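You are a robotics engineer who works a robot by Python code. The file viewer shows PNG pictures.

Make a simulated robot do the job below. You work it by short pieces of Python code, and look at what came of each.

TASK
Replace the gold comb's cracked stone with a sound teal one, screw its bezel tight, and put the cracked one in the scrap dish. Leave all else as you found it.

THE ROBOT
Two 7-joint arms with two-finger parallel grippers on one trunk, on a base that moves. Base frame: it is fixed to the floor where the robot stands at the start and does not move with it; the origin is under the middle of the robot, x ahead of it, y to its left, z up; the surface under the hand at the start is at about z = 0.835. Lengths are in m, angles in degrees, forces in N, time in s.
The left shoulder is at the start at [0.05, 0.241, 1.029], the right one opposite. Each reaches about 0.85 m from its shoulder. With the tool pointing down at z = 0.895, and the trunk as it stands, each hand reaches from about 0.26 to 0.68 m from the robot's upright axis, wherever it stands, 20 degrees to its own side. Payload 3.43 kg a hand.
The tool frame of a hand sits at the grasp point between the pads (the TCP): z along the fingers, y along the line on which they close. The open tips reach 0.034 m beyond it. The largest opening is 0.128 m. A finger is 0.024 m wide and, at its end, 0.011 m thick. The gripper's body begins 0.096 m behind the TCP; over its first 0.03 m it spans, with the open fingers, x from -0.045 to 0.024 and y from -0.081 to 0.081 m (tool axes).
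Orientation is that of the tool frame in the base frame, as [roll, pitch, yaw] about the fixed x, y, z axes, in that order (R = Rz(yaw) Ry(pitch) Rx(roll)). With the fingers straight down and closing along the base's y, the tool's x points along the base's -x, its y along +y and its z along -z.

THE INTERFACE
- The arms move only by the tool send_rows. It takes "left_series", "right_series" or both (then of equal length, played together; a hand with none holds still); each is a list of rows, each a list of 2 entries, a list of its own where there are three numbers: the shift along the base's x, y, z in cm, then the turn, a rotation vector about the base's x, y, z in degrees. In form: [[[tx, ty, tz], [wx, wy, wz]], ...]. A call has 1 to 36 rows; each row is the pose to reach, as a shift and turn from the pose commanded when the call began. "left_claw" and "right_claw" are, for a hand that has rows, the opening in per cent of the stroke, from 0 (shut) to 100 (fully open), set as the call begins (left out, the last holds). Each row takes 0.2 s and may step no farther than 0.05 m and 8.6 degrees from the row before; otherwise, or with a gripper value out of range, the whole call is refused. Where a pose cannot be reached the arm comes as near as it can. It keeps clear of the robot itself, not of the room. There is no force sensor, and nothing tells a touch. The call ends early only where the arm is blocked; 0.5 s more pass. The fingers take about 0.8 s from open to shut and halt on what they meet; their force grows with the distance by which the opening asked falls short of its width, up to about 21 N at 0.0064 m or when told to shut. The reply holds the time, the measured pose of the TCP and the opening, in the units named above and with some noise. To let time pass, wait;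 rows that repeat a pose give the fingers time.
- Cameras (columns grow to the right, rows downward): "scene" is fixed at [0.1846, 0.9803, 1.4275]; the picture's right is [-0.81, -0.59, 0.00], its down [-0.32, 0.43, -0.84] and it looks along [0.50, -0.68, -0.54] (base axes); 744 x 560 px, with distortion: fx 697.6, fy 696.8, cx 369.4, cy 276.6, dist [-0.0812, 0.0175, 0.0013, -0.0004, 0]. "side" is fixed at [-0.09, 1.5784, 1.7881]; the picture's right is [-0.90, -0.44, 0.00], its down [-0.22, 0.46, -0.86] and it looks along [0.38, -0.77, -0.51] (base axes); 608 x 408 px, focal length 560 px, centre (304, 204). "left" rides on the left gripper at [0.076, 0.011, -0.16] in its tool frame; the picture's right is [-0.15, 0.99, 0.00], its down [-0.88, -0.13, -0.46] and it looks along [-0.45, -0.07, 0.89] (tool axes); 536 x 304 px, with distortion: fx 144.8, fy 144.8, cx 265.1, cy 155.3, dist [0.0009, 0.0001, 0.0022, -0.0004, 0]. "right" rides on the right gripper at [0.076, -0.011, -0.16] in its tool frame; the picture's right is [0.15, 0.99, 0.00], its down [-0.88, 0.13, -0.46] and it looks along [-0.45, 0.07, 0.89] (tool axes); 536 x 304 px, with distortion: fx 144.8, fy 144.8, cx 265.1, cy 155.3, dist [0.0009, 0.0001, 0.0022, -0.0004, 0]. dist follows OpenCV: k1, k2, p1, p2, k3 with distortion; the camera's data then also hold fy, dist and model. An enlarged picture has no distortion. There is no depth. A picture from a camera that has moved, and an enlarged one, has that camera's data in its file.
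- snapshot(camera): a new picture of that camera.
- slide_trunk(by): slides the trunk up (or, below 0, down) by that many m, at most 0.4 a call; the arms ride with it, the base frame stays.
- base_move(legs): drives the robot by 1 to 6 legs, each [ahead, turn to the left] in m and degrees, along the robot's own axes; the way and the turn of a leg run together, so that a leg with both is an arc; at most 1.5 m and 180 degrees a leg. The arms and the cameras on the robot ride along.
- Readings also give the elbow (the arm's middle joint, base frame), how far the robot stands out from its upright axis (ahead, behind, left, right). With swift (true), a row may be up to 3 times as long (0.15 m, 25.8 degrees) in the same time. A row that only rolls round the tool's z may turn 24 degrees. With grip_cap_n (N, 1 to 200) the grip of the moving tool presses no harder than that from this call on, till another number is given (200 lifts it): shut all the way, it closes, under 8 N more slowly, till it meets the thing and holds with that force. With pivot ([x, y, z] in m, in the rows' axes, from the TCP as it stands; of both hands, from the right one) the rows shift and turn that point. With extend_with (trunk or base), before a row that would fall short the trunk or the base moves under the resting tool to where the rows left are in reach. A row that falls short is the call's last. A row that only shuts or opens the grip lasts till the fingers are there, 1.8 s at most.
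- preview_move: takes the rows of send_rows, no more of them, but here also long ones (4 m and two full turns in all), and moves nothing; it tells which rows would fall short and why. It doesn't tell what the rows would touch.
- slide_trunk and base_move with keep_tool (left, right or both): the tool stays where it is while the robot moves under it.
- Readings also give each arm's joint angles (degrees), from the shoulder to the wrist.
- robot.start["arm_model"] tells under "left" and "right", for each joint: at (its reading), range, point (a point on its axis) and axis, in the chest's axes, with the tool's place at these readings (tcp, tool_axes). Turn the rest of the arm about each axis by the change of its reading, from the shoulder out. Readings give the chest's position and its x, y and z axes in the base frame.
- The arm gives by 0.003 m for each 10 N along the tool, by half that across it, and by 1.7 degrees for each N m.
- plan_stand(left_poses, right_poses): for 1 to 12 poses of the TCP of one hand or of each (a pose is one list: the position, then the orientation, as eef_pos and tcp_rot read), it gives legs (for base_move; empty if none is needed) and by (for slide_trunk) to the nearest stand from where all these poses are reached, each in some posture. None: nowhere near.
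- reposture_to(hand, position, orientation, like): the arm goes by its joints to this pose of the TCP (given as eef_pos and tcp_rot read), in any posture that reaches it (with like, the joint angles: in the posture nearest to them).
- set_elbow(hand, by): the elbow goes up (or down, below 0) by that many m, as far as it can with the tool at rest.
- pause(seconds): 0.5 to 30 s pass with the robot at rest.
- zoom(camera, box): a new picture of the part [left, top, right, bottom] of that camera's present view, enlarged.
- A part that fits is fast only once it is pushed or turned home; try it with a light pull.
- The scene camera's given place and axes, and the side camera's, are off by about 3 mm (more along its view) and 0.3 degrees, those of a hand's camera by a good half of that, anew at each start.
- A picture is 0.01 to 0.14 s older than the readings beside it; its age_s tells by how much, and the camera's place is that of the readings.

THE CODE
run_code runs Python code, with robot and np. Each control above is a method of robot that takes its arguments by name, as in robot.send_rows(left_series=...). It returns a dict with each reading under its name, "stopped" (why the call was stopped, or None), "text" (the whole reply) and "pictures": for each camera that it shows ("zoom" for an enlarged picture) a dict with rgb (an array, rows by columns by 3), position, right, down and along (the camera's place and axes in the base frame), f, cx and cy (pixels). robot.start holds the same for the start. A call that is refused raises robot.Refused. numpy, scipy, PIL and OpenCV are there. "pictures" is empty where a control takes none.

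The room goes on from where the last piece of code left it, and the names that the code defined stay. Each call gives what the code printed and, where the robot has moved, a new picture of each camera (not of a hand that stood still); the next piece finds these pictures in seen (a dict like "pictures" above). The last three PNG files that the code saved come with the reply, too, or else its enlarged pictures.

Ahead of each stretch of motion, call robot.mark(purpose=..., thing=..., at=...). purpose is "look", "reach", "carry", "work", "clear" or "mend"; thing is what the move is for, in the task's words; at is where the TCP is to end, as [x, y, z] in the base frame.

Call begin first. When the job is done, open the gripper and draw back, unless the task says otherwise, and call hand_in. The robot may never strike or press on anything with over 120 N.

Request:
begin()

```text
The code runs in /workdir/runs/start0.
time_s: 0.0
left_eef_pos: [0.1388, 0.5069, 1.0646]
left_tcp_rot: [-180.0, -0.1, 180.0]
left_finger_gap: 0.1279
left_joint angles: [116.4, 8.1, 48.9, 108.2, 50.6, 112.2, 45.8]
left_elbow: [0.3143, 0.2993, 1.1773]
right_eef_pos: [0.5085, 0.0134, 1.0921]
right_tcp_rot: [180.0, -0.1, 180.0]
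right_finger_gap: 0.1278
right_joint angles: [123.2, -11.8, -90.4, 26.8, 112.5, -115.2, 43.5]
right_elbow: [0.3016, -0.1582, 1.1926]
trunk travel left (down, up): [-0.2, 0.201]
robot x, y, heading: [0.0011, 0.0011, 0.3]
stands out: [0.556, 0.28, 0.587, 0.301]
chest position: [-0.001, -0.0003, 1.0286]
chest axes: [[1.0, 0.0, 0.0], [0.0, 1.0, 0.0], [0.0, 0.0, 1.0]]
at 0 s; pictures: scene, right, left, side
```

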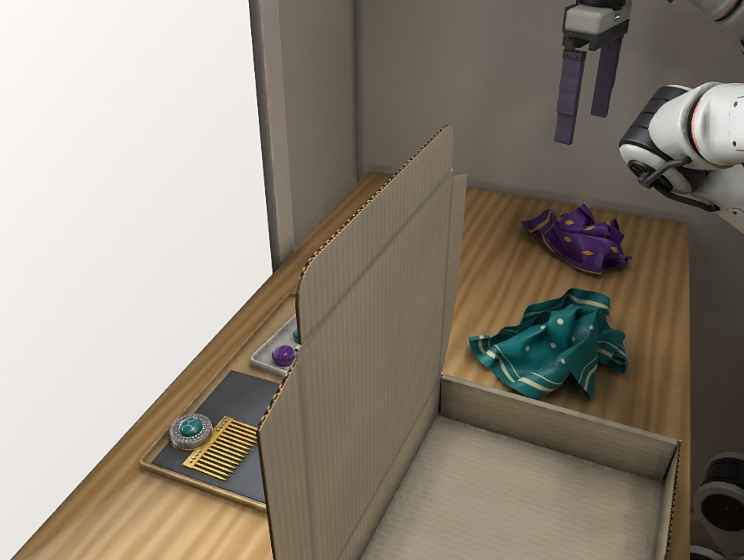

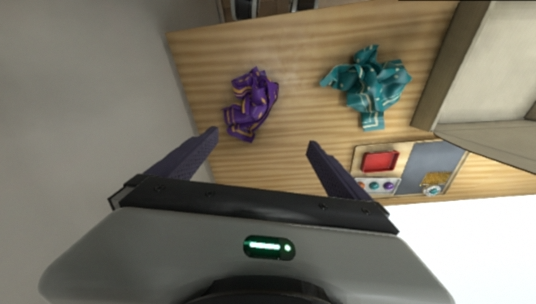

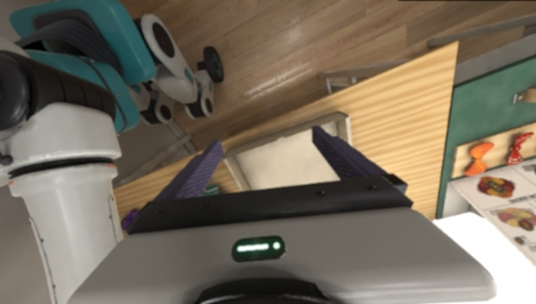

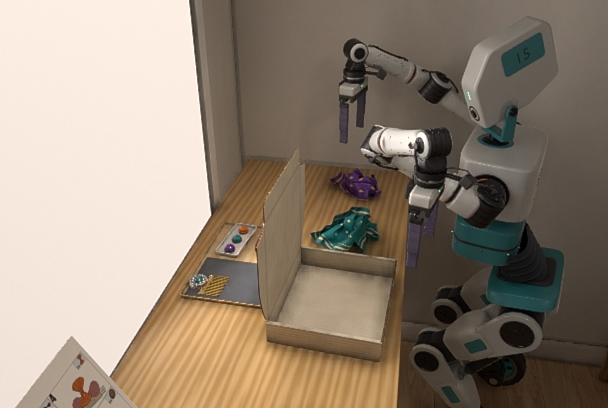

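```python
print(robot.start.keys())
for k,v in robot.start.items():
    if k not in ('pictures',): print(k, v)
for c,p in robot.start['pictures'].items():
    print(c,{k:v for k,v in p.items() if k!='rgb'})
from PIL import Image
def sv(p,name):
    Image.fromarray(p['rgb']).save(name)
z1=robot.zoom(camera='scene',box=[130,380,290,500])['pictures']['zoom']; sv(z1,'z1.png')
z2=robot.zoom(camera='side',box=[170,205,290,315])['pictures']['zoom']; sv(z2,'z2.png')
z3=robot.zoom(camera='right',box=[340,125,480,210])['pictures']['zoom']; sv(z3,'z3.png')
print({k:v for k,v in z1.items() if k!='rgb'}, z1['rgb'].shape)
```

```text
dict_keys(['stopped', 'text', 'time_s', 'left_eef_pos', 'left_tcp_rot', 'left_finger_gap', 'left_joint angles', 'left_elbow', 'right_eef_pos', 'right_tcp_rot', 'right_finger_gap', 'right_joint angles', 'right_elbow', 'trunk travel left (down, up)', 'robot x, y, heading', 'stands out', 'chest position', 'chest axes', 'pictures', 'arm_model'])
stopped None
text time_s: 0.0
left_eef_pos: [0.1388, 0.5069, 1.0646]
left_tcp_rot: [-180.0, -0.1, 180.0]
left_finger_gap: 0.1279
left_joint angles: [116.4, 8.1, 48.9, 108.2, 50.6, 112.2, 45.8]
left_elbow: [0.3143, 0.2993, 1.1773]
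right_eef_pos: [0.5085, 0.0134, 1.0921]
right_tcp_rot: [180.0, -0.1, 180.0]
right_finger_gap: 0.1278
right_joint angles: [123.2, -11.8, -90.4, 26.8, 112.5, -115.2, 43.5]
right_elbow: [0.3016, -0.1582, 1.1926]
trunk travel left (down, up): [-0.2, 0.201]
robot x, y, heading: [0.0011, 0.0011, 0.3]
stands out: [0.556, 0.28, 0.587, 0.301]
chest position: [-0.001, -0.0003, 1.0286]
chest axes: [[1.0, 0.0, 0.0], [0.0, 1.0, 0.0], [0.0, 0.0, 1.0]]
time_s 0.0
left_eef_pos [0.1388, 0.5069, 1.0646]
left_tcp_rot [-180.0, -0.1, 180.0]
left_finger_gap 0.1279
left_joint angles [116.4, 8.1, 48.9, 108.2, 50.6, 112.2, 45.8]
left_elbow [0.3143, 0.2993, 1.1773]
right_eef_pos [0.5085, 0.0134, 1.0921]
right_tcp_rot [180.0, -0.1, 180.0]
right_finger_gap 0.1278
right_joint angles [123.2, -11.8, -90.4, 26.8, 112.5, -115.2, 43.5]
right_elbow [0.3016, -0.1582, 1.1926]
trunk travel left (down, up) [-0.2, 0.201]
robot x, y, heading [0.0011, 0.0011, 0.3]
stands out [0.556, 0.28, 0.587, 0.301]
chest position [-0.001, -0.0003, 1.0286]
chest axes [[1.0, 0.0, 0.0], [0.0, 1.0, 0.0], [0.0, 0.0, 1.0]]
arm_model {'left': {'at': [116.38, 8.11, 48.85, 108.18, 50.64, 112.21, 45.85], 'range': [[-66.0, 170.0], [-23.0, 147.0], [-147.0, 147.0], [2.0, 144.0], [-164.0, 164.0], [-115.0, 115.0], [-172.0, 172.0]], 'point': [[0.05, 0.1767, 0.0], [0.05, 0.2411, 0.0], [0.1325, 0.2543, 0.0409], [0.3172, 0.2998, 0.1472], [0.2697, 0.3709, 0.1952], [0.1382, 0.5064, 0.2724], [0.1382, 0.5064, 0.2174]], 'axis': [[0.0, -1.0, 0.0], [-0.4443, 0.0, 0.8959], [-0.8869, -0.141, -0.4399], [-0.2515, -0.6514, 0.7158], [0.6449, -0.6643, -0.378], [-0.7175, -0.6965, 0.0], [0.0001, 0.0, 1.0]], 'slides': [False, False, False, False, False, False, False], 'tcp': [0.1382, 0.5064, 0.0364], 'tool_axes': [[-1.0, 0.0, 0.0001], [0.0, 1.0, 0.0], [-0.0001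, 0.0, -1.0]]}, 'right': {'at': [123.18, -11.76, -90.38, 26.77, 112.47, -115.16, 43.5], 'range': [[-66.0, 170.0], [-23.0, 147.0], [-147.0, 147.0], [2.0, 144.0], [-164.0, 164.0], [-115.0, 115.0], [-172.0, 172.0]], 'point': [[0.05, -0.1768, 0.0], [0.05, -0.2412, 0.0], [0.1262, -0.2222, 0.0498], [0.3007, -0.1584, 0.1638], [0.374, -0.1142, 0.2115], [0.5079, 0.0128, 0.2983], [0.508, 0.0129, 0.2433]], 'axis': [[0.0, -1.0, 0.0], [0.5473, 0.0, -0.837], [0.8194, 0.2038, 0.5358], [-0.5484, 0.0066, 0.8362], [0.6564, 0.6229, 0.4256], [0.6884, -0.7253, 0.0], [0.0003, 0.0003, -1.0]], 'slides': [False, False, False, False, False, False, False], 'tcp': [0.508, 0.0129, 0.0623], 'tool_axes': [[-1.0, 0.0, -0.0003], [0.0, 1.0, 0.0003], [0.0003, 0.0003, -1.0]]}}
scene {'position': array([0.1846, 0.9803, 1.4275]), 'right': array([-0.8057, -0.5923,  0.    ]), 'down': array([-0.3186,  0.4334, -0.843 ]), 'along': array([ 0.4993, -0.6792, -0.5379]), 'f': 697.6, 'cx': 369.4, 'cy': 276.6, 'fy': 696.8, 'dist': array([-0.0812,  0.0175,  0.0013, -0.0004,  0.    ]), 'model': 'radial', 'age_s': 0.115}
right {'position': array([0.4308, 0.0018, 1.2508]), 'right': array([-0.1458,  0.9893, -0.001 ]), 'down': array([0.8801, 0.1302, 0.4565]), 'along': array([ 0.4518,  0.0656, -0.8897]), 'f': 144.8, 'cx': 265.1, 'cy': 155.3, 'fy': 144.8, 'dist': array([ 0.0009,  0.0001,  0.0022, -0.0004,  0.    ]), 'model': 'radial', 'age_s': 0.038}
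left {'position': array([0.0616, 0.5182, 1.2249]), 'right': array([ 0.145 ,  0.9894, -0.001 ]), 'down': array([ 0.8808, -0.1288,  0.4558]), 'along': array([ 0.4508, -0.0669, -0.8901]), 'f': 144.8, 'cx': 265.1, 'cy': 155.3, 'fy': 144.8, 'dist': array([ 0.0009,  0.0001,  0.0022, -0.0004,  0.    ]), 'model': 'radial', 'age_s': 0.037}
side {'position': array([-0.09  ,  1.5784,  1.7881]), 'right': array([-0.898 , -0.4399,  0.    ]), 'down': array([-0.2239,  0.4572, -0.8607]), 'along': array([ 0.3786, -0.773 , -0.5091]), 'f': 560.5, 'cx': 304.0, 'cy': 204.0, 'age_s': 0.116}
{'position': array([0.1846, 0.9803, 1.4275]), 'right': array([-0.8057, -0.5923,  0.    ]), 'down': array([-0.3186,  0.4334, -0.843 ]), 'along': array([ 0.4993, -0.6792, -0.5379]), 'f': 3170.0, 'cx': 1105.6, 'cy': -469.7, 'age_s': 0.115} (564, 744, 3)
at 0 s; pictures: z1.png, z2.png, z3.png
```

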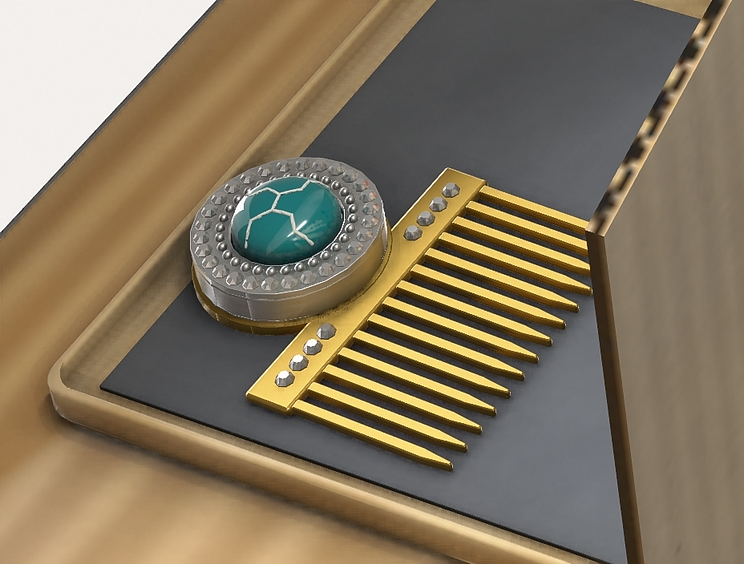

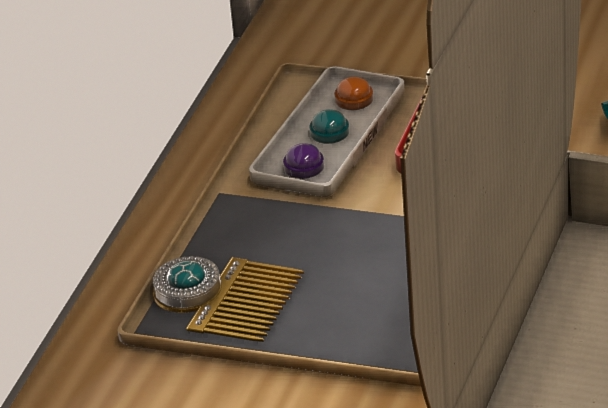

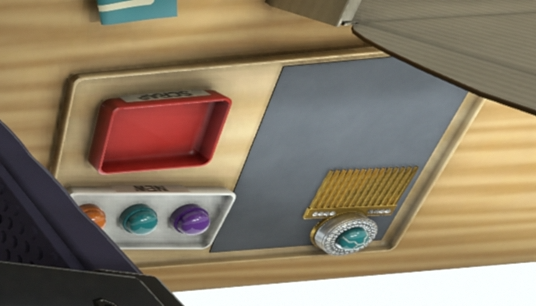

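```python
import cv2
from scipy.spatial.transform import Rotation as Rot
np.set_printoptions(precision=4,suppress=True)
def ray(p,uv):
    fy=p.get('fy',p['f'])
    K=np.array([[p['f'],0,p['cx']],[0,fy,p['cy']],[0,0,1.]])
    d=p.get('dist',None)
    if d is not None:
        n=cv2.undistortPoints(np.array([[uv]],float),K,np.array(d,float))[0,0]
    else: n=np.array([(uv[0]-p['cx'])/p['f'],(uv[1]-p['cy'])/fy])
    v=n[0]*np.array(p['right'])+n[1]*np.array(p['down'])+np.array(p['along'])
    return np.array(p['position'],float),v/np.linalg.norm(v)
def onz(p,uv,z):
    o,v=ray(p,uv); return o+v*(z-o[2])/v[2]
def tri(*obs):
    A=np.zeros((3,3));b=np.zeros(3);rs=[]
    for p,uv in obs:
        o,v=ray(p,uv);M=np.eye(3)-np.outer(v,v);A+=M;b+=M@o;rs.append((o,M))
    x=np.linalg.solve(A,b)
    return x,[round(float(np.linalg.norm(M@(x-o))),4) for o,M in rs]
def proj(p,X):
    X=np.atleast_2d(np.array(X,float))-np.array(p['position'])
    c=np.stack([X@p['right'],X@p['down'],X@p['along']],1)
    fy=p.get('fy',p['f'])
    K=np.array([[p['f'],0,p['cx']],[0,fy,p['cy']],[0,0,1.]])
    d=p.get('dist',None)
    return cv2.projectPoints(c,np.zeros(3),np.zeros(3),K,np.array(d,float) if d is not None else np.zeros(5))[0][:,0]
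S=robot.start['pictures']
print('stone top', tri((z1,(287,210)),(z2,(186,270)),(z3,(351,239))))
print('comb bar cornerL', tri((z1,(247,396)),(z2,(187,327)),(z3,(394,214))))
print('comb bar cornerR', tri((z1,(448,168)),(z2,(232,257)),(z3,(305,218))))
print('mat corner', tri((z1,(101,388)),(z2,(137,331)),(z3,(386,246))))
print('teal',tri((z2,(329,123)),(z3,(138,220))))
print('purple',tri((z2,(304,158)),(z3,(190,220))))
print('orange',tri((z2,(354,90)),(z3,(88,218))))
for uv in [(100,97),(232,95),(213,168),(88,172)]: print('dish',onz(z3,uv,0.86))
print('lid top far',tri((S['scene'],(447,125)),(S['side'],(297,149))))
print('lid top near',tri((S['scene'],(301,277)),(S['side'],(265,205))))
print('box corner',tri((S['scene'],(441,375)),(S['side'],(302,248))))
print('box corner',tri((S['scene'],(681,441)),(S['side'],(396,260))))
for uv in [(268,339),(381,360),(270,322),(383,343)]: print(onz(S['side'],uv,0.835))
for uv in [(244,158),(410,178),(400,400),(110,378)]: print('table',onz(S['side'],uv,0.835))
for uv in [(365,175),(690,222),(690,440),(12,559)]: print('table',onz(S['scene'],uv,0.835))
z4=robot.zoom(camera='scene',box=[160,400,220,460])['pictures']['zoom']; sv(z4,'z4.png')
z5=robot.zoom(camera='side',box=[205,212,275,262])['pictures']['zoom']; sv(z5,'z5.png')
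z6=robot.zoom(camera='side',box=[230,130,420,370])['pictures']['zoom']; sv(z6,'z6.png')
```

```text
stone top (array([0.6874, 0.6364, 0.8566]), [0.0038, 0.0012, 0.0028])
comb bar cornerL (array([0.6596, 0.6762, 0.844 ]), [0.0032, 0.0011, 0.0021])
comb bar cornerR (array([0.6776, 0.594 , 0.8432]), [0.0034, 0.0012, 0.0022])
mat corner (array([0.6929, 0.6938, 0.8431]), [0.0018, 0.004, 0.0025])
teal (array([0.6979, 0.4232, 0.8506]), [0.001, 0.001])
purple (array([0.6901, 0.473 , 0.8505]), [0.0006, 0.0006])
orange (array([0.7035, 0.3743, 0.8511]), [0.002, 0.002])
dish [0.5736 0.3187 0.86  ]
dish [0.5558 0.4265 0.86  ]
dish [0.6254 0.4506 0.86  ]
dish [0.6458 0.3418 0.86  ]
lid top far (array([0.4491, 0.5156, 1.2323]), [0.0003, 0.0003])
lid top near (array([0.4114, 0.7362, 1.2119]), [0.0035, 0.0035])
box corner (array([0.501 , 0.3938, 0.8596]), [0.0042, 0.0042])
box corner (array([0.2255, 0.3668, 0.888 ]), [0.0015, 0.0015])
[0.4187 0.7341 0.835 ]
[0.1556 0.6794 0.835 ]
[0.4429 0.6809 0.835 ]
[0.1692 0.6265 0.835 ]
table [ 0.9819 -0.0811  0.835 ]
table [ 0.3552 -0.204   0.835 ]
table [0.0824 0.7684 0.835 ]
table [0.6711 0.9905 0.835 ]
table [ 0.9718 -0.0753  0.835 ]
table [ 0.3706 -0.2682  0.835 ]
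table [0.2205 0.2963 0.835 ]
table [0.7119 0.8573 0.835 ]
at 0 s; pictures: z4.png, z5.png, z6.png
```

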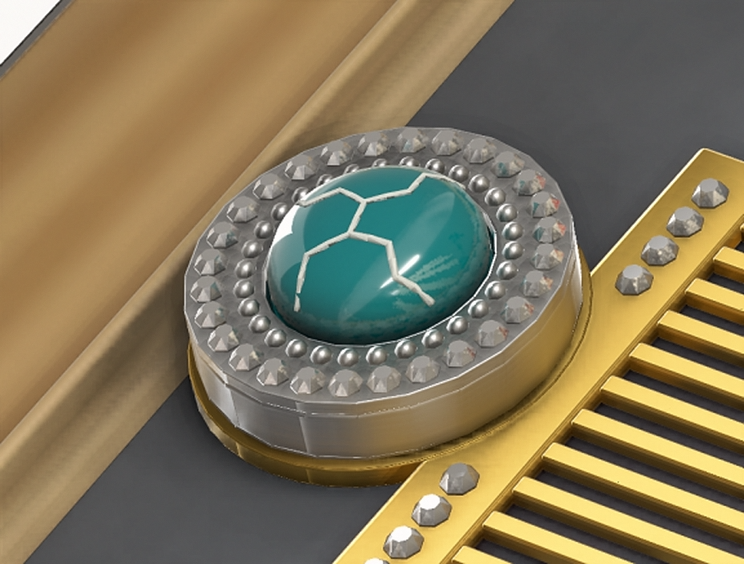

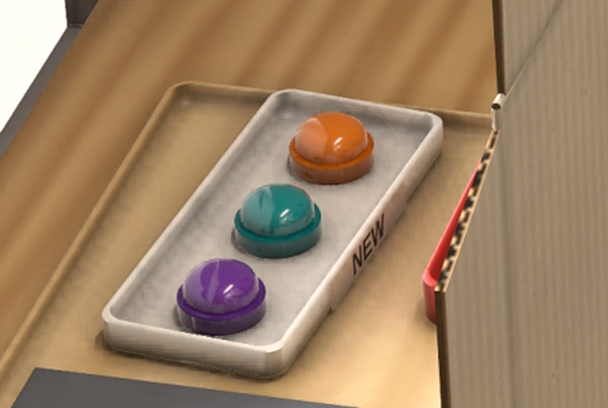

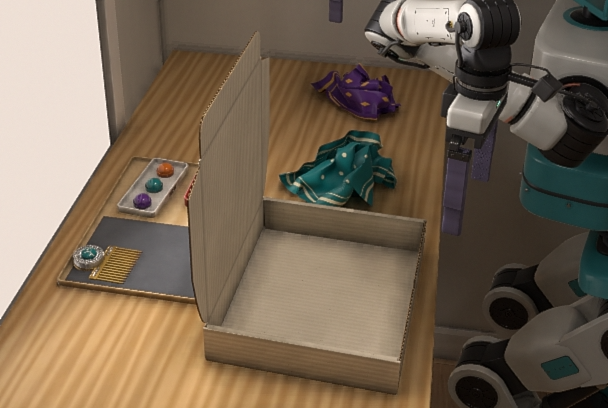

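```python
z7=robot.zoom(camera='side',box=[350,200,608,408])['pictures']['zoom']; sv(z7,'z7.png')
z8=robot.zoom(camera='left',box=[80,0,480,220])['pictures']['zoom']; sv(z8,'z8.png')
z9=robot.zoom(camera='right',box=[300,0,536,215])['pictures']['zoom']; sv(z9,'z9.png')
```

```text
at 0 s; pictures: z7.png, z8.png, z9.png
```

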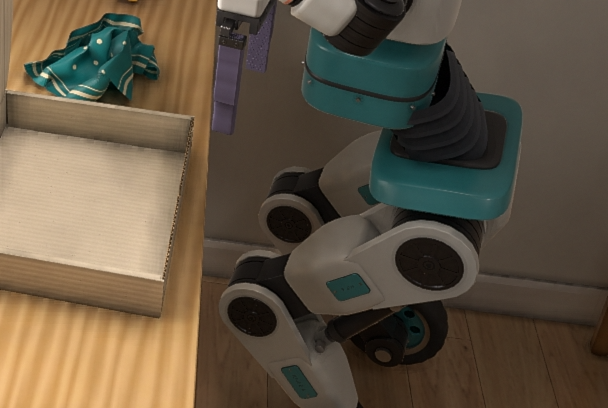

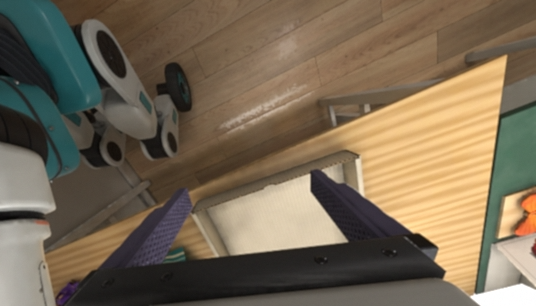

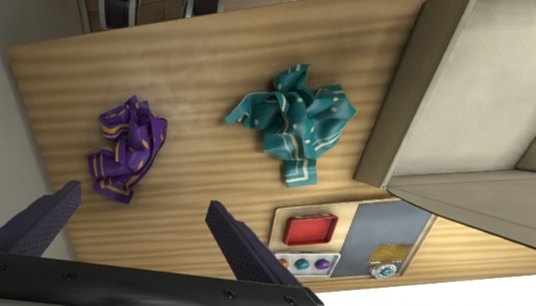

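```python
def ortho(p,x0,x1,y0,y1,z,res,grid=0.1):
    xs=np.arange(x1,x0,-res); ys=np.arange(y1,y0,-res)
    X,Y=np.meshgrid(xs,ys,indexing='ij')
    P=np.stack([X.ravel(),Y.ravel(),np.full(X.size,z)],1)
    Q=P-np.array(p['position']); zc=Q@p['along']
    xn=(Q@p['right'])/zc; yn=(Q@p['down'])/zc
    d=p.get('dist',None)
    if d is not None:
        r2=xn**2+yn**2; k=1+d[0]*r2+d[1]*r2**2
        xn,yn=xn*k+2*d[2]*xn*yn+d[3]*(r2+2*xn**2), yn*k+d[2]*(r2+2*yn**2)+2*d[3]*xn*yn
    u=xn*p['f']+p['cx']; v=yn*p.get('fy',p['f'])+p['cy']; u[zc<=0]=-10
    im=cv2.remap(p['rgb'],u.reshape(X.shape).astype('f4'),v.reshape(X.shape).astype('f4'),cv2.INTER_CUBIC)
    im=np.ascontiguousarray(im)
    if grid:
        for gx in np.arange(np.ceil(x0/grid)*grid,x1,grid):
            r=int(round((x1-gx)/res)); im[r:r+1,::3]=(255,0,0); cv2.putText(im,'%.2f'%gx,(2,r-2),0,0.35,(255,255,0),1)
        for gy in np.arange(np.ceil(y0/grid)*grid,y1,grid):
            c=int(round((y1-gy)/res)); im[::3,c:c+1]=(255,0,0); cv2.putText(im,'%.2f'%gy,(c+2,10),0,0.35,(255,255,0),1)
    return im
Image.fromarray(ortho(S['right'],0,1.05,-0.35,1.25,0.835,0.0015)).save('o1.png')
Image.fromarray(ortho(S['side'],-0.1,1.05,-0.35,1.25,0.835,0.0015)).save('o2.png')
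Image.fromarray(ortho(S['left'],-0.1,1.05,-0.35,1.35,0.835,0.0015)).save('o3.png')
print('box back right top',tri((S['scene'],(441,375)),(z6,(265,200)),(z9,(383,186))))
print('box front right top',tri((S['scene'],(681,441)),(z6,(426,221)),(z8,(191,208))))
print('box front left top',tri((z6,(402,364)),(z8,(357,153))))
print('knee L',tri((z7,(250,315)),(z8,(168,143))))
print('hip L',tri((z7,(430,262)),(z8,(110,52))))
print('belly',tri((z7,(305,105)),(z8,(75,172))))
```

```text
box back right top (array([0.4798, 0.4335, 0.8949]), [0.005, 0.0043, 0.0008])
box front right top (array([0.2183, 0.3835, 0.8984]), [0.0073, 0.002, 0.0092])
box front left top (array([0.1519, 0.6894, 0.8941]), [0.0008, 0.0008])
knee L (array([0.1394, 0.1609, 0.3537]), [0.0029, 0.0029])
hip L (array([-0.115 ,  0.1977,  0.6171]), [0.0006, 0.0006])
belly (array([0.1291, 0.0664, 0.7471]), [0.0069, 0.0069])
at 0 s; pictures: o1.png, o2.png, o3.png
```

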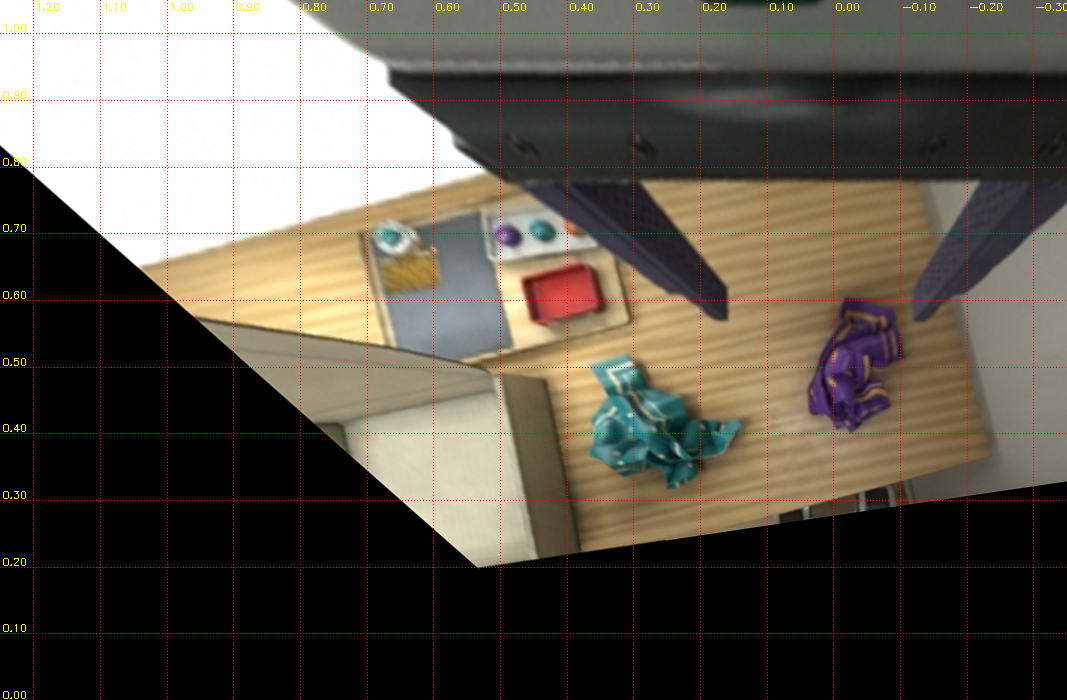

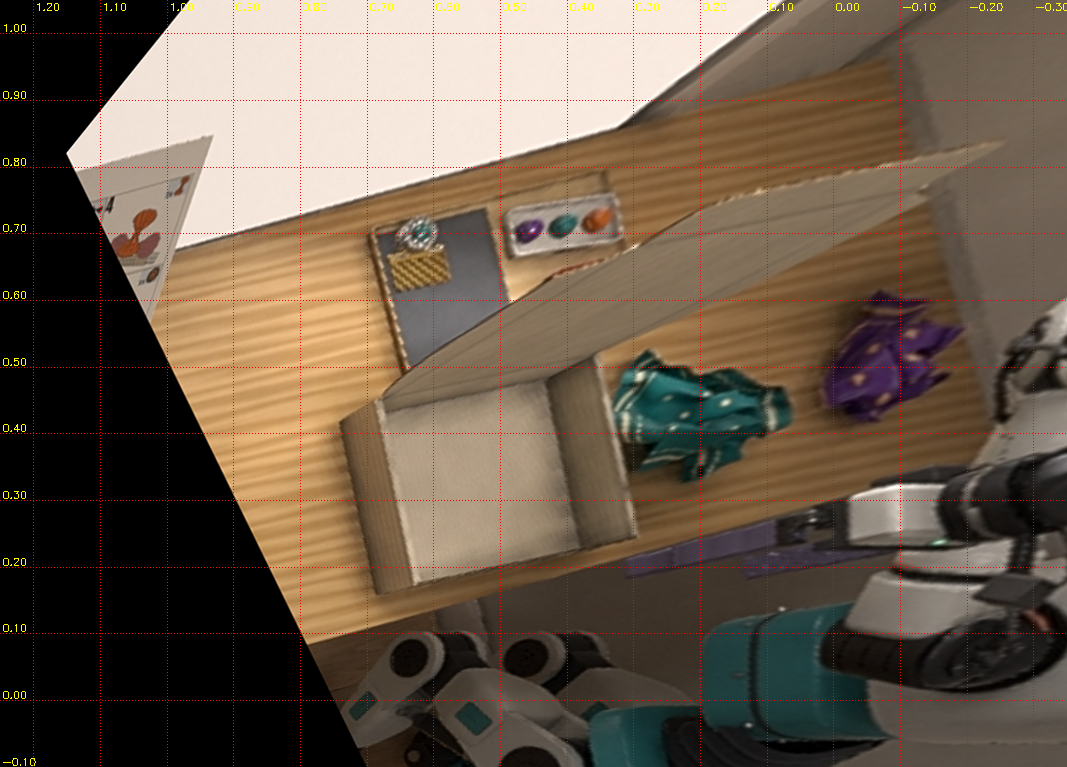

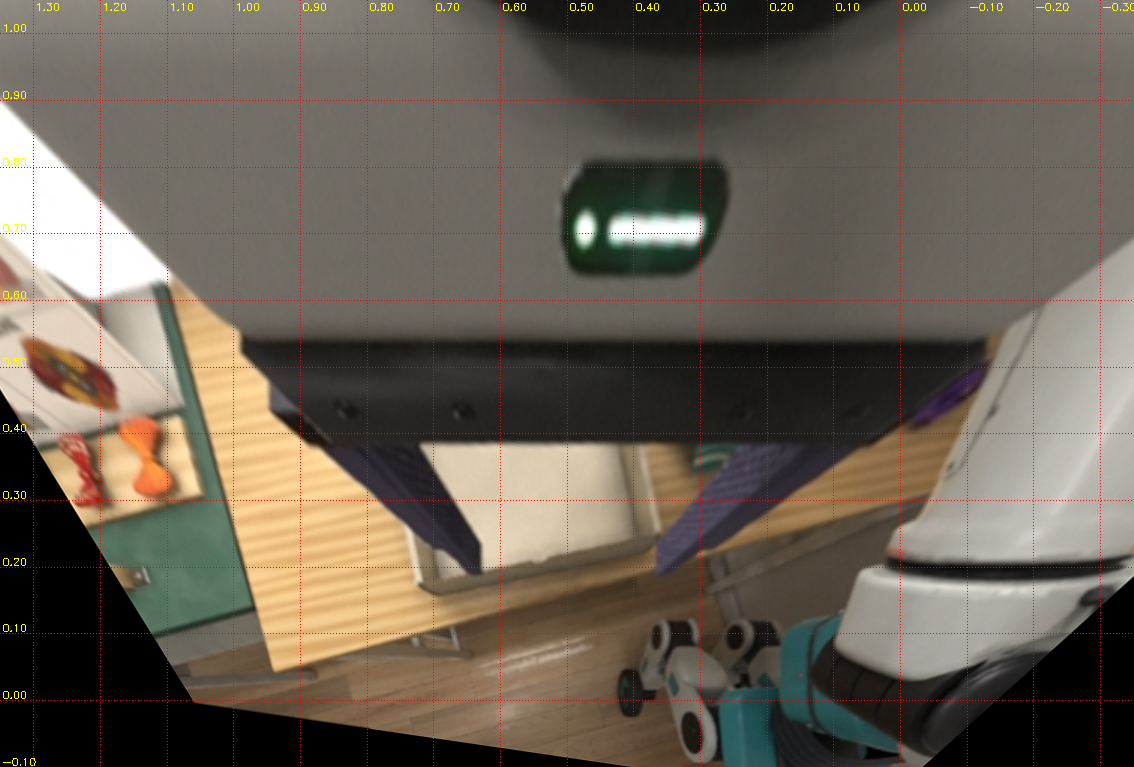

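```python
TH=np.radians(15.5); U=np.array([np.cos(TH),np.sin(TH),0]); V=np.array([-np.sin(TH),np.cos(TH),0]); Z=np.array([0,0,1.])
def uvz(p): p=np.array(p); return np.array([p@U,p@V,p[2]])
def xyz(u,v,z): return u*U+v*V+z*Z
def circ(P):
    P=np.array(P)[:,:2]; A=np.c_[2*P,np.ones(len(P))]; s=np.linalg.lstsq(A,(P**2).sum(1),rcond=None)[0]
    r=np.sqrt(s[2]+s[0]**2+s[1]**2); return s[:2],r,np.std(np.linalg.norm(P-s[:2],axis=1))
top=[(184,285),(198,240),(240,190),(300,150),(400,127),(470,131),(530,160),(566,205),(574,250),(555,300),(500,355),(430,390),(340,403),(265,396),(210,362),(188,320)]
for z in (0.852,0.856,0.86): print(z,circ([onz(z4,t,z) for t in top]))
# vertical lengths: silhouette edge on bezel
a=onz(z4,(340,403),0.856)
for dz in (0.004,0.008,0.010,0.012,0.014): print(dz,proj(z4,a-dz*Z))
print('wall base',[uvz(onz(z7,t,0)) for t in [(600,325),(480,310),(215,277)]])
print('table corners',uvz(onz(S['right'],(166,33),0.835)),uvz(onz(S['left'],(458,42),0.835)))
za=robot.zoom(camera='scene',box=[230,100,500,560])['pictures']['zoom']; sv(za,'za.png')
zb=robot.zoom(camera='side',box=[240,140,330,340])['pictures']['zoom']; sv(zb,'zb.png')
zc=robot.zoom(camera='right',box=[400,80,536,190])['pictures']['zoom']; sv(zc,'zc.png')
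print(za['rgb'].shape,zb['rgb'].shape,zc['rgb'].shape)
```

```text
0.852 (array([0.6926, 0.6368]), np.float64(0.023903534100227018), np.float64(0.0002499294680879584))
0.856 (array([0.689 , 0.6391]), np.float64(0.0237373931160299), np.float64(0.0002481923388571409))
0.86 (array([0.6855, 0.6415]), np.float64(0.02357125213184008), np.float64(0.0002464552096262893))
0.004 [[344.6888 426.7352]]
0.008 [[349.3719 450.218 ]]
0.01 [[351.7037 461.9107]]
0.012 [[354.029 473.571]]
0.014 [[356.3479 485.199 ]]
wall base [array([-0.5967, -0.3438,  0.    ]), array([-0.3511, -0.3418, -0.    ]), array([ 0.2198, -0.3367, -0.    ])]
table corners [ 0.2914 -0.3233  0.835 ] [0.2956 0.8944 0.835 ]
(564, 744, 3) (408, 608, 3) (306, 536, 3)
at 0 s; pictures: za.png, zb.png, zc.png
```

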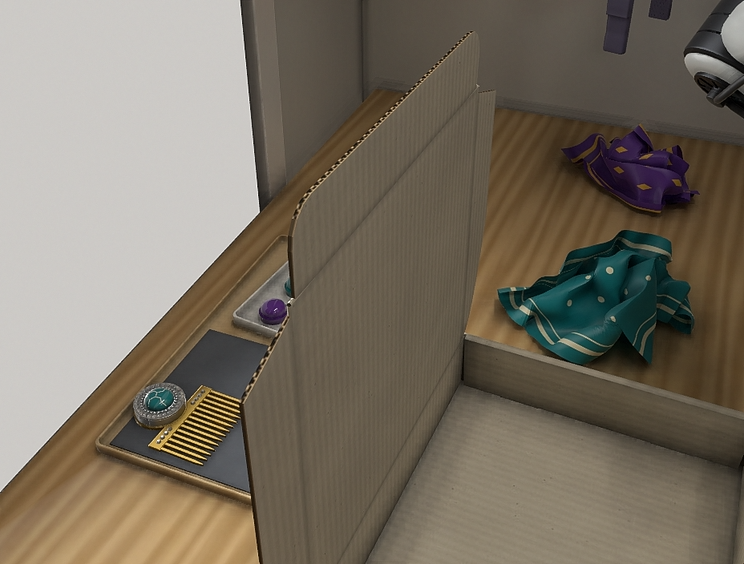

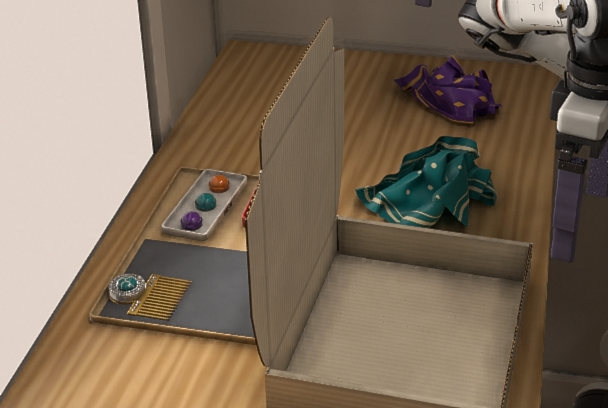

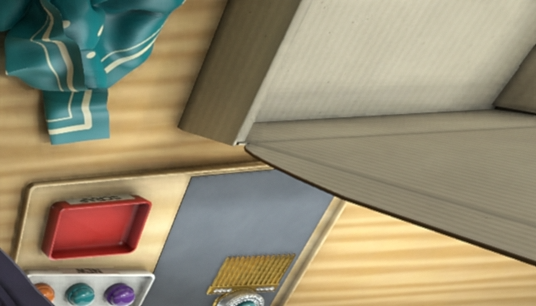

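```python
def plane_of(p,a,b):
    o,v1=ray(p,a);_,v2=ray(p,b);n=np.cross(v1,v2);return o,n/np.linalg.norm(n)
def hit(p,uv,pl):
    o,v=ray(p,uv);return o+v*((pl[0]-o)@pl[1])/(v@pl[1])
pl=plane_of(zc,(330,192),(535,264))
for t in [(496,91),(487,200),(478,280)]: print('flap edge',uvz(hit(za,t,pl)))
for t in [(344,50),(343,120)]: print('flap edge side',uvz(hit(zb,t,pl)))
h1=tri((za,(464,336)),(zb,(337,217)),(zc,(240,143)));print('hinge R',uvz(h1[0]),h1[1])
print('bottom back R',uvz(onz(zc,(178,127),0.835)))
print('hinge L',uvz(onz(zb,(268,369),0.895)))
print('tuck notch far',[ (uvz(r[0]),r[1]) for r in [tri((za,(478,87)),(zb,(334,48)))]])
print('tuck notch near',[ (uvz(r[0]),r[1]) for r in [tri((za,(293,301)),(zb,(261,172)))]])
print('flap near top',[ (uvz(r[0]),r[1]) for r in [tri((za,(243,400)),(zb,(249,211)))]])
# tray, dishes, scarves
for n,t in dict(trayFL=(345,200),trayFR=(25,183),dishA=(48,203),dishB=(151,197),dishC=(136,252),dishD=(42,257)).items(): print(n,uvz(onz(zc,t,0.845 if 'tray' in n else 0.858)))
print('tray BL',uvz(onz(z1,(52,385),0.845)),uvz(onz(z2,(120,335),0.845)),'BR',uvz(onz(z2,(282,65),0.845)))
for t in [(225,123),(287,186),(317,184),(356,113),(305,64),(135,96),(168,122),(128,204),(88,155)]: print('scarf',uvz(onz(z9,t,0.84)))
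print(robot.plan_stand(right_poses=[[0.689,0.637,0.88,180,0,180]]).get('text'))
```

```text
flap edge [0.5787 0.2505 1.1355]
flap edge [0.5782 0.2529 1.03  ]
flap edge [0.5794 0.2582 0.9434]
flap edge side [0.5765 0.246  1.1273]
flap edge side [0.577  0.2503 1.0254]
hinge R [0.5793 0.29   0.8969] [0.0028, 0.0019, 0.0009]
bottom back R [0.5803 0.2887 0.835 ]
hinge L [0.5984 0.5986 0.895 ]
tuck notch far [(array([0.5678, 0.3595, 1.1862]), [0.0005, 0.0005])]
tuck notch near [(array([0.5981, 0.5965, 1.1607]), [0.0017, 0.0017])]
flap near top [(array([0.5933, 0.6606, 1.155 ]), [0.0, 0.0])]
trayFL [0.6866 0.4919 0.845 ]
trayFR [0.6211 0.1328 0.845 ]
dishA [0.6419 0.1534 0.858 ]
dishB [0.6482 0.2626 0.858 ]
dishC [0.7198 0.2663 0.858 ]
dishD [0.7135 0.1591 0.858 ]
tray BL [0.8652 0.4886 0.845 ] [0.8576 0.4935 0.845 ] BR [0.8533 0.1357 0.845 ]
scarf [0.4434 0.0234 0.84  ]
scarf [0.5779 0.1556 0.84  ]
scarf [0.5811 0.2159 0.84  ]
scarf [0.4559 0.252  0.84  ]
scarf [0.3725 0.1472 0.84  ]
scarf [ 0.3822 -0.1312  0.84  ]
scarf [ 0.4291 -0.0784  0.84  ]
scarf [ 0.5768 -0.1763  0.84  ]
scarf [ 0.4671 -0.2358  0.84  ]
legs: [[0.0, -90.0], [-0.375, 0.0], [0.0, 180.0]]
by: 0.0
at 0 s; pictures: scene, side
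```

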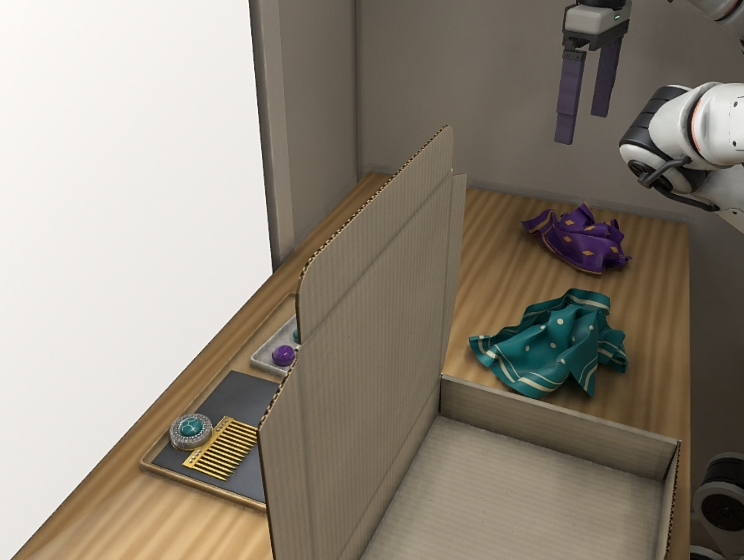

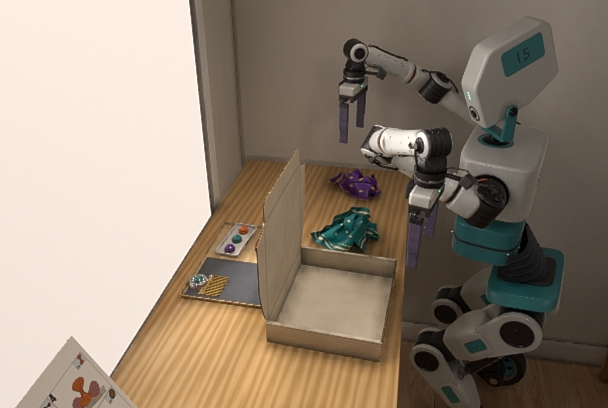

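```python
zd=robot.zoom(camera='side',box=[400,130,608,340])['pictures']['zoom']
ze=robot.zoom(camera='left',box=[0,0,260,150])['pictures']['zoom']
def drawbox(p,im,x0,x1,y0,y1,z0,z1_,col):
    C=np.array([[x,y,z] for x in (x0,x1) for y in (y0,y1) for z in (z0,z1_)])
    for i in range(8):
        for j in range(i+1,8):
            if bin(i^j).count('1')==1:
                q=proj(p,np.linspace(C[i],C[j],12))
                cv2.polylines(im,[np.clip(q,-5000,5000).astype(np.int32)],False,col,1)
for p,n in ((zd,'zd.png'),(ze,'ze.png')):
    im=p['rgb'].copy()
    drawbox(p,im,-0.10,0.13,-0.12,0.12,0.72,0.83,(255,0,0))
    drawbox(p,im,-0.24,0.0,-0.17,0.17,0.66,0.72,(255,255,0))
    Image.fromarray(im).save(n)
```

```text
at 0 s; pictures: zd.png, ze.png
```

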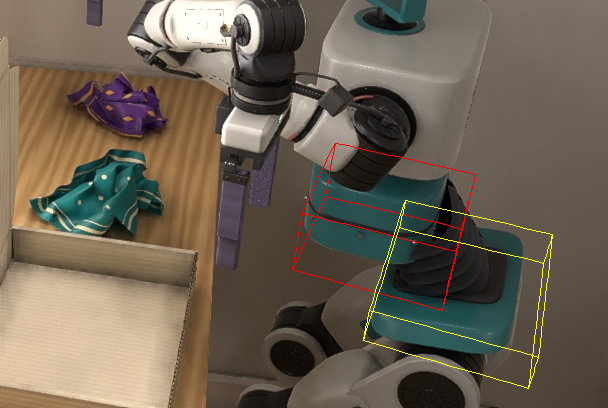

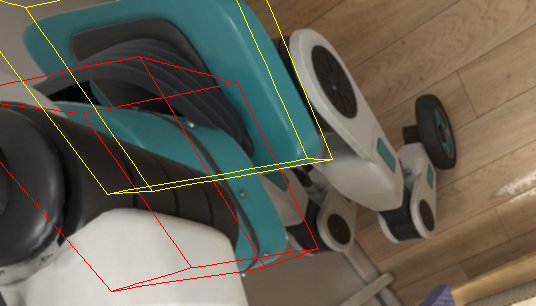

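```python
print('L wheel',[onz(ze,(443,130),z) for z in (0.07,0.09,0.11)])
print('R wheel',[onz(z7,(408,330),z) for z in (0.07,0.09,0.11)])
print('wheel top/bottom px', onz(ze,(430,96),0.09), onz(ze,(447,168),0.09))
zf=robot.zoom(camera='side',box=[400,250,608,408])['pictures']['zoom']; sv(zf,'zf.png')
zg=robot.zoom(camera='left',box=[110,30,250,190])['pictures']['zoom']; sv(zg,'zg.png')
AM=robot.start['arm_model']
def fk(hand,q):
    m=AM[hand];R=np.eye(3);t=np.zeros(3);pts=[]
    for i in range(7):
        p=np.array(m['point'][i]);a=np.array(m['axis'][i]);a=a/np.linalg.norm(a)
        pts.append(R@p+t)
        Ri=Rot.from_rotvec(a*np.radians(q[i]-m['at'][i])).as_matrix()
        t=R@(p-Ri@p)+t;R=R@Ri
    return R@np.array(m['tcp'])+t,R@np.array(m['tool_axes']).T,np.array(pts)
for h in ('left','right'):
    for q in ([0,0,0,0,0,0,0],[90,0,0,0,0,0,0],[90,0,0,90,0,0,0]):
        p,R,pts=fk(h,q);print(h,q,p,R[:,0],R[:,2],pts[3],pts[5])
```

```text
L wheel [array([-0.0931,  0.2106,  0.07  ]), array([-0.0905,  0.2159,  0.09  ]), array([-0.0878,  0.2212,  0.11  ])]
R wheel [array([-0.1142, -0.2215,  0.07  ]), array([-0.1139, -0.2005,  0.09  ]), array([-0.1136, -0.1796,  0.11  ])]
wheel top/bottom px [-0.1837  0.2022  0.09  ] [0.0189 0.1968 0.09  ]
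left [0, 0, 0, 0, 0, 0, 0] [ 0.0499  0.2411 -0.846 ] [-1.     -0.0001  0.0001] [-0.0001 -0.0002 -1.    ] [ 0.07    0.2412 -0.31  ] [ 0.0499  0.2412 -0.61  ]
left [90, 0, 0, 0, 0, 0, 0] [ 0.896   0.2411 -0.0001] [-0.0001 -0.0001 -1.    ] [ 1.     -0.0002 -0.0001] [0.36   0.2412 0.02  ] [ 0.66    0.2412 -0.0001]
left [90, 0, 0, 90, 0, 0, 0] [0.3801 0.2412 0.556 ] [ 1.     -0.0001 -0.0001] [ 0.0001 -0.      1.    ] [0.36   0.2412 0.02  ] [0.3801 0.2412 0.32  ]
right [0, 0, 0, 0, 0, 0, 0] [ 0.0501 -0.2413 -0.8459] [-1.      0.0001  0.0001] [-0.0001  0.0001 -1.    ] [ 0.07   -0.2412 -0.3101] [ 0.0501 -0.2412 -0.6099]
right [90, 0, 0, 0, 0, 0, 0] [ 0.8959 -0.2413  0.0001] [-0.0001  0.0001 -1.    ] [ 1.      0.0001 -0.0001] [ 0.3601 -0.2412  0.02  ] [ 0.6599 -0.2412  0.0001]
right [90, 0, 0, 90, 0, 0, 0] [ 0.3799 -0.2412  0.5559] [ 1.      0.0002 -0.0001] [0.0001 0.0002 1.    ] [ 0.3601 -0.2412  0.02  ] [ 0.38   -0.2412  0.3199]
at 0 s; pictures: zf.png, zg.png
```

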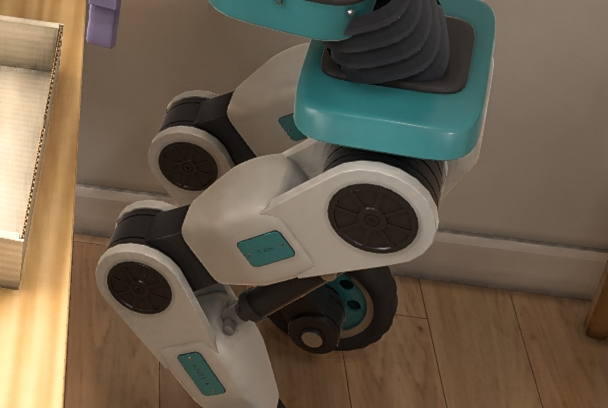

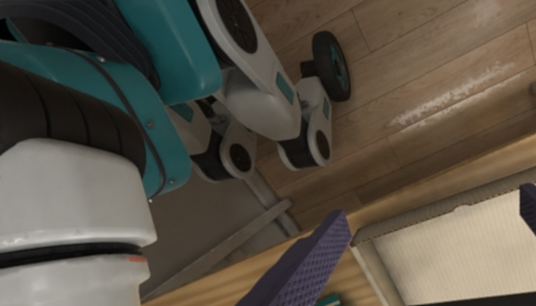

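```python
from scipy.optimize import least_squares
def toolR(az,tilt,flip=False):
    """az: table-frame azimuth (deg) the fingers lean toward; tilt from vertical. tool x: -az when vertical (camera on the near/lower side) unless flip"""
    a=np.radians(az)+TH; t=np.radians(tilt); h=np.array([np.cos(a),np.sin(a),0])
    z=h*np.sin(t)-Z*np.cos(t); x=-(h*np.cos(t)+Z*np.sin(t))
    if flip: x=-x
    return np.stack([x,np.cross(z,x),z],1)
def Rz(d): return Rot.from_euler('z',d,degrees=True).as_matrix()
def ax(h,i): a=np.array(AM[h]['axis'][i]); return a/np.linalg.norm(a)
# zero-pose screw model
ZM={}
for h in ('left','right'):
    m=AM[h];R=np.eye(3);t=np.zeros(3);P=[];A=[]
    for i in range(7):
        p=np.array(m['point'][i]);a=ax(h,i);P.append(R@p+t);A.append(R@a)
        Ri=Rot.from_rotvec(a*np.radians(-m['at'][i])).as_matrix();t=R@(p-Ri@p)+t;R=R@Ri
    ZM[h]=(np.array(P),np.round(np.array(A)));print(h,ZM[h][1].tolist())
def rot(a,q):
    K=np.array([[0,-a[2],a[1]],[a[2],0,-a[0]],[-a[1],a[0],0]]);return np.eye(3)+np.sin(q)*K+(1-np.cos(q))*K@K
R0=np.array([[-1,0,0],[0,1,0],[0,0,-1.]])
def ik_all(h,p,R,n=36):
    """p,R in chest frame -> list of (q, elbow, wrist)"""
    P,A=ZM[h];Sh=P[1];w=p-0.236*R[:,2];d=w-Sh;L=np.linalg.norm(d)
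    a=np.array([0.02,0,-0.31]);b=np.array([-0.02,0,-0.30])
    qs=np.radians(np.linspace(8,144,273));s=A[3][1]
    Ls=np.sqrt((a[0]+b[0]*np.cos(qs)+s*b[2]*np.sin(qs))**2+(a[2]-s*b[0]*np.sin(qs)+b[2]*np.cos(qs))**2)
    if L>Ls.max() or L<Ls.min(): return []
    q4=np.interp(-L,-Ls,qs);R4=rot(A[3],q4);w0=a+R4@b
    dn=d/L;Rb=Rot.align_vectors([dn],[w0/np.linalg.norm(w0)])[0].as_matrix()
    rg=np.array(AM[h]['range']);out=[]
    for ps in np.linspace(0,2*np.pi,n,endpoint=False):
        Rs=rot(dn,ps)@Rb
        e=Rot.from_matrix(Rs).as_euler('YXZ');q123=np.degrees([e[0]*A[0][1],e[1]*A[1][0],e[2]*A[2][2]])
        Rw=(Rs@R4).T@R@R0.T
        ax6='X' if abs(A[5][0])>.5 else 'Y'
        e=Rot.from_matrix(Rw).as_euler('Z'+ax6+'Z');s6=A[5][0]+A[5][1]
        for f in (0,1):
            ee=e if f==0 else np.array([e[0]+np.pi,-e[1],e[2]+np.pi])
            q567=(np.degrees([ee[0]*A[4][2],ee[1]*s6,ee[2]*A[6][2]])+180)%360-180
            q=np.r_[q123,np.degrees(q4),q567]
            if np.all(q>=rg[:,0]) and np.all(q<=rg[:,1]): out.append((q,Sh+Rs@a,w))
    return out
r=ik_all('right',np.array(AM['right']['tcp'])-[0.03,0.03,0.05],R0)
for q,e,w in r[:4]: print(q.round(0),e,fk('right',q)[0])
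zh=robot.zoom(camera='scene',box=[530,0,660,160])['pictures']['zoom']; sv(zh,'zh.png')
zi=robot.zoom(camera='scene',box=[440,270,660,420])['pictures']['zoom']; sv(zi,'zi.png')
zj=robot.zoom(camera='right',box=[170,110,400,230])['pictures']['zoom']; sv(zj,'zj.png')
```

```text
left [[0.0, -1.0, 0.0], [1.0, 0.0, -0.0], [-0.0, 0.0, 1.0], [0.0, -1.0, 0.0], [-0.0, 0.0, 1.0], [0.0, -1.0, 0.0], [0.0, 0.0, 1.0]]
right [[0.0, -1.0, 0.0], [-1.0, 0.0, 0.0], [0.0, -0.0, -1.0], [0.0, -1.0, -0.0], [0.0, -0.0, -1.0], [-0.0, -1.0, -0.0], [-0.0, 0.0, -1.0]]
[ 145.   -5. -139.   62.  162.  -87.   38.] [ 0.2384 -0.1986  0.2433] [ 0.478  -0.0171  0.0123]
[ 145.   -5. -139.   62.  -18.   87. -142.] [ 0.2384 -0.1986  0.2433] [ 0.4778 -0.0172  0.0123]
[ 141.   -2. -131.   62.  153.  -89.   43.] [ 0.2529 -0.2159  0.2339] [ 0.478  -0.0171  0.0123]
[ 141.   -2. -131.   62.  -27.   89. -137.] [ 0.2529 -0.2159  0.2339] [ 0.4778 -0.0172  0.0123]
at 0 s; pictures: zh.png, zi.png, zj.png
```

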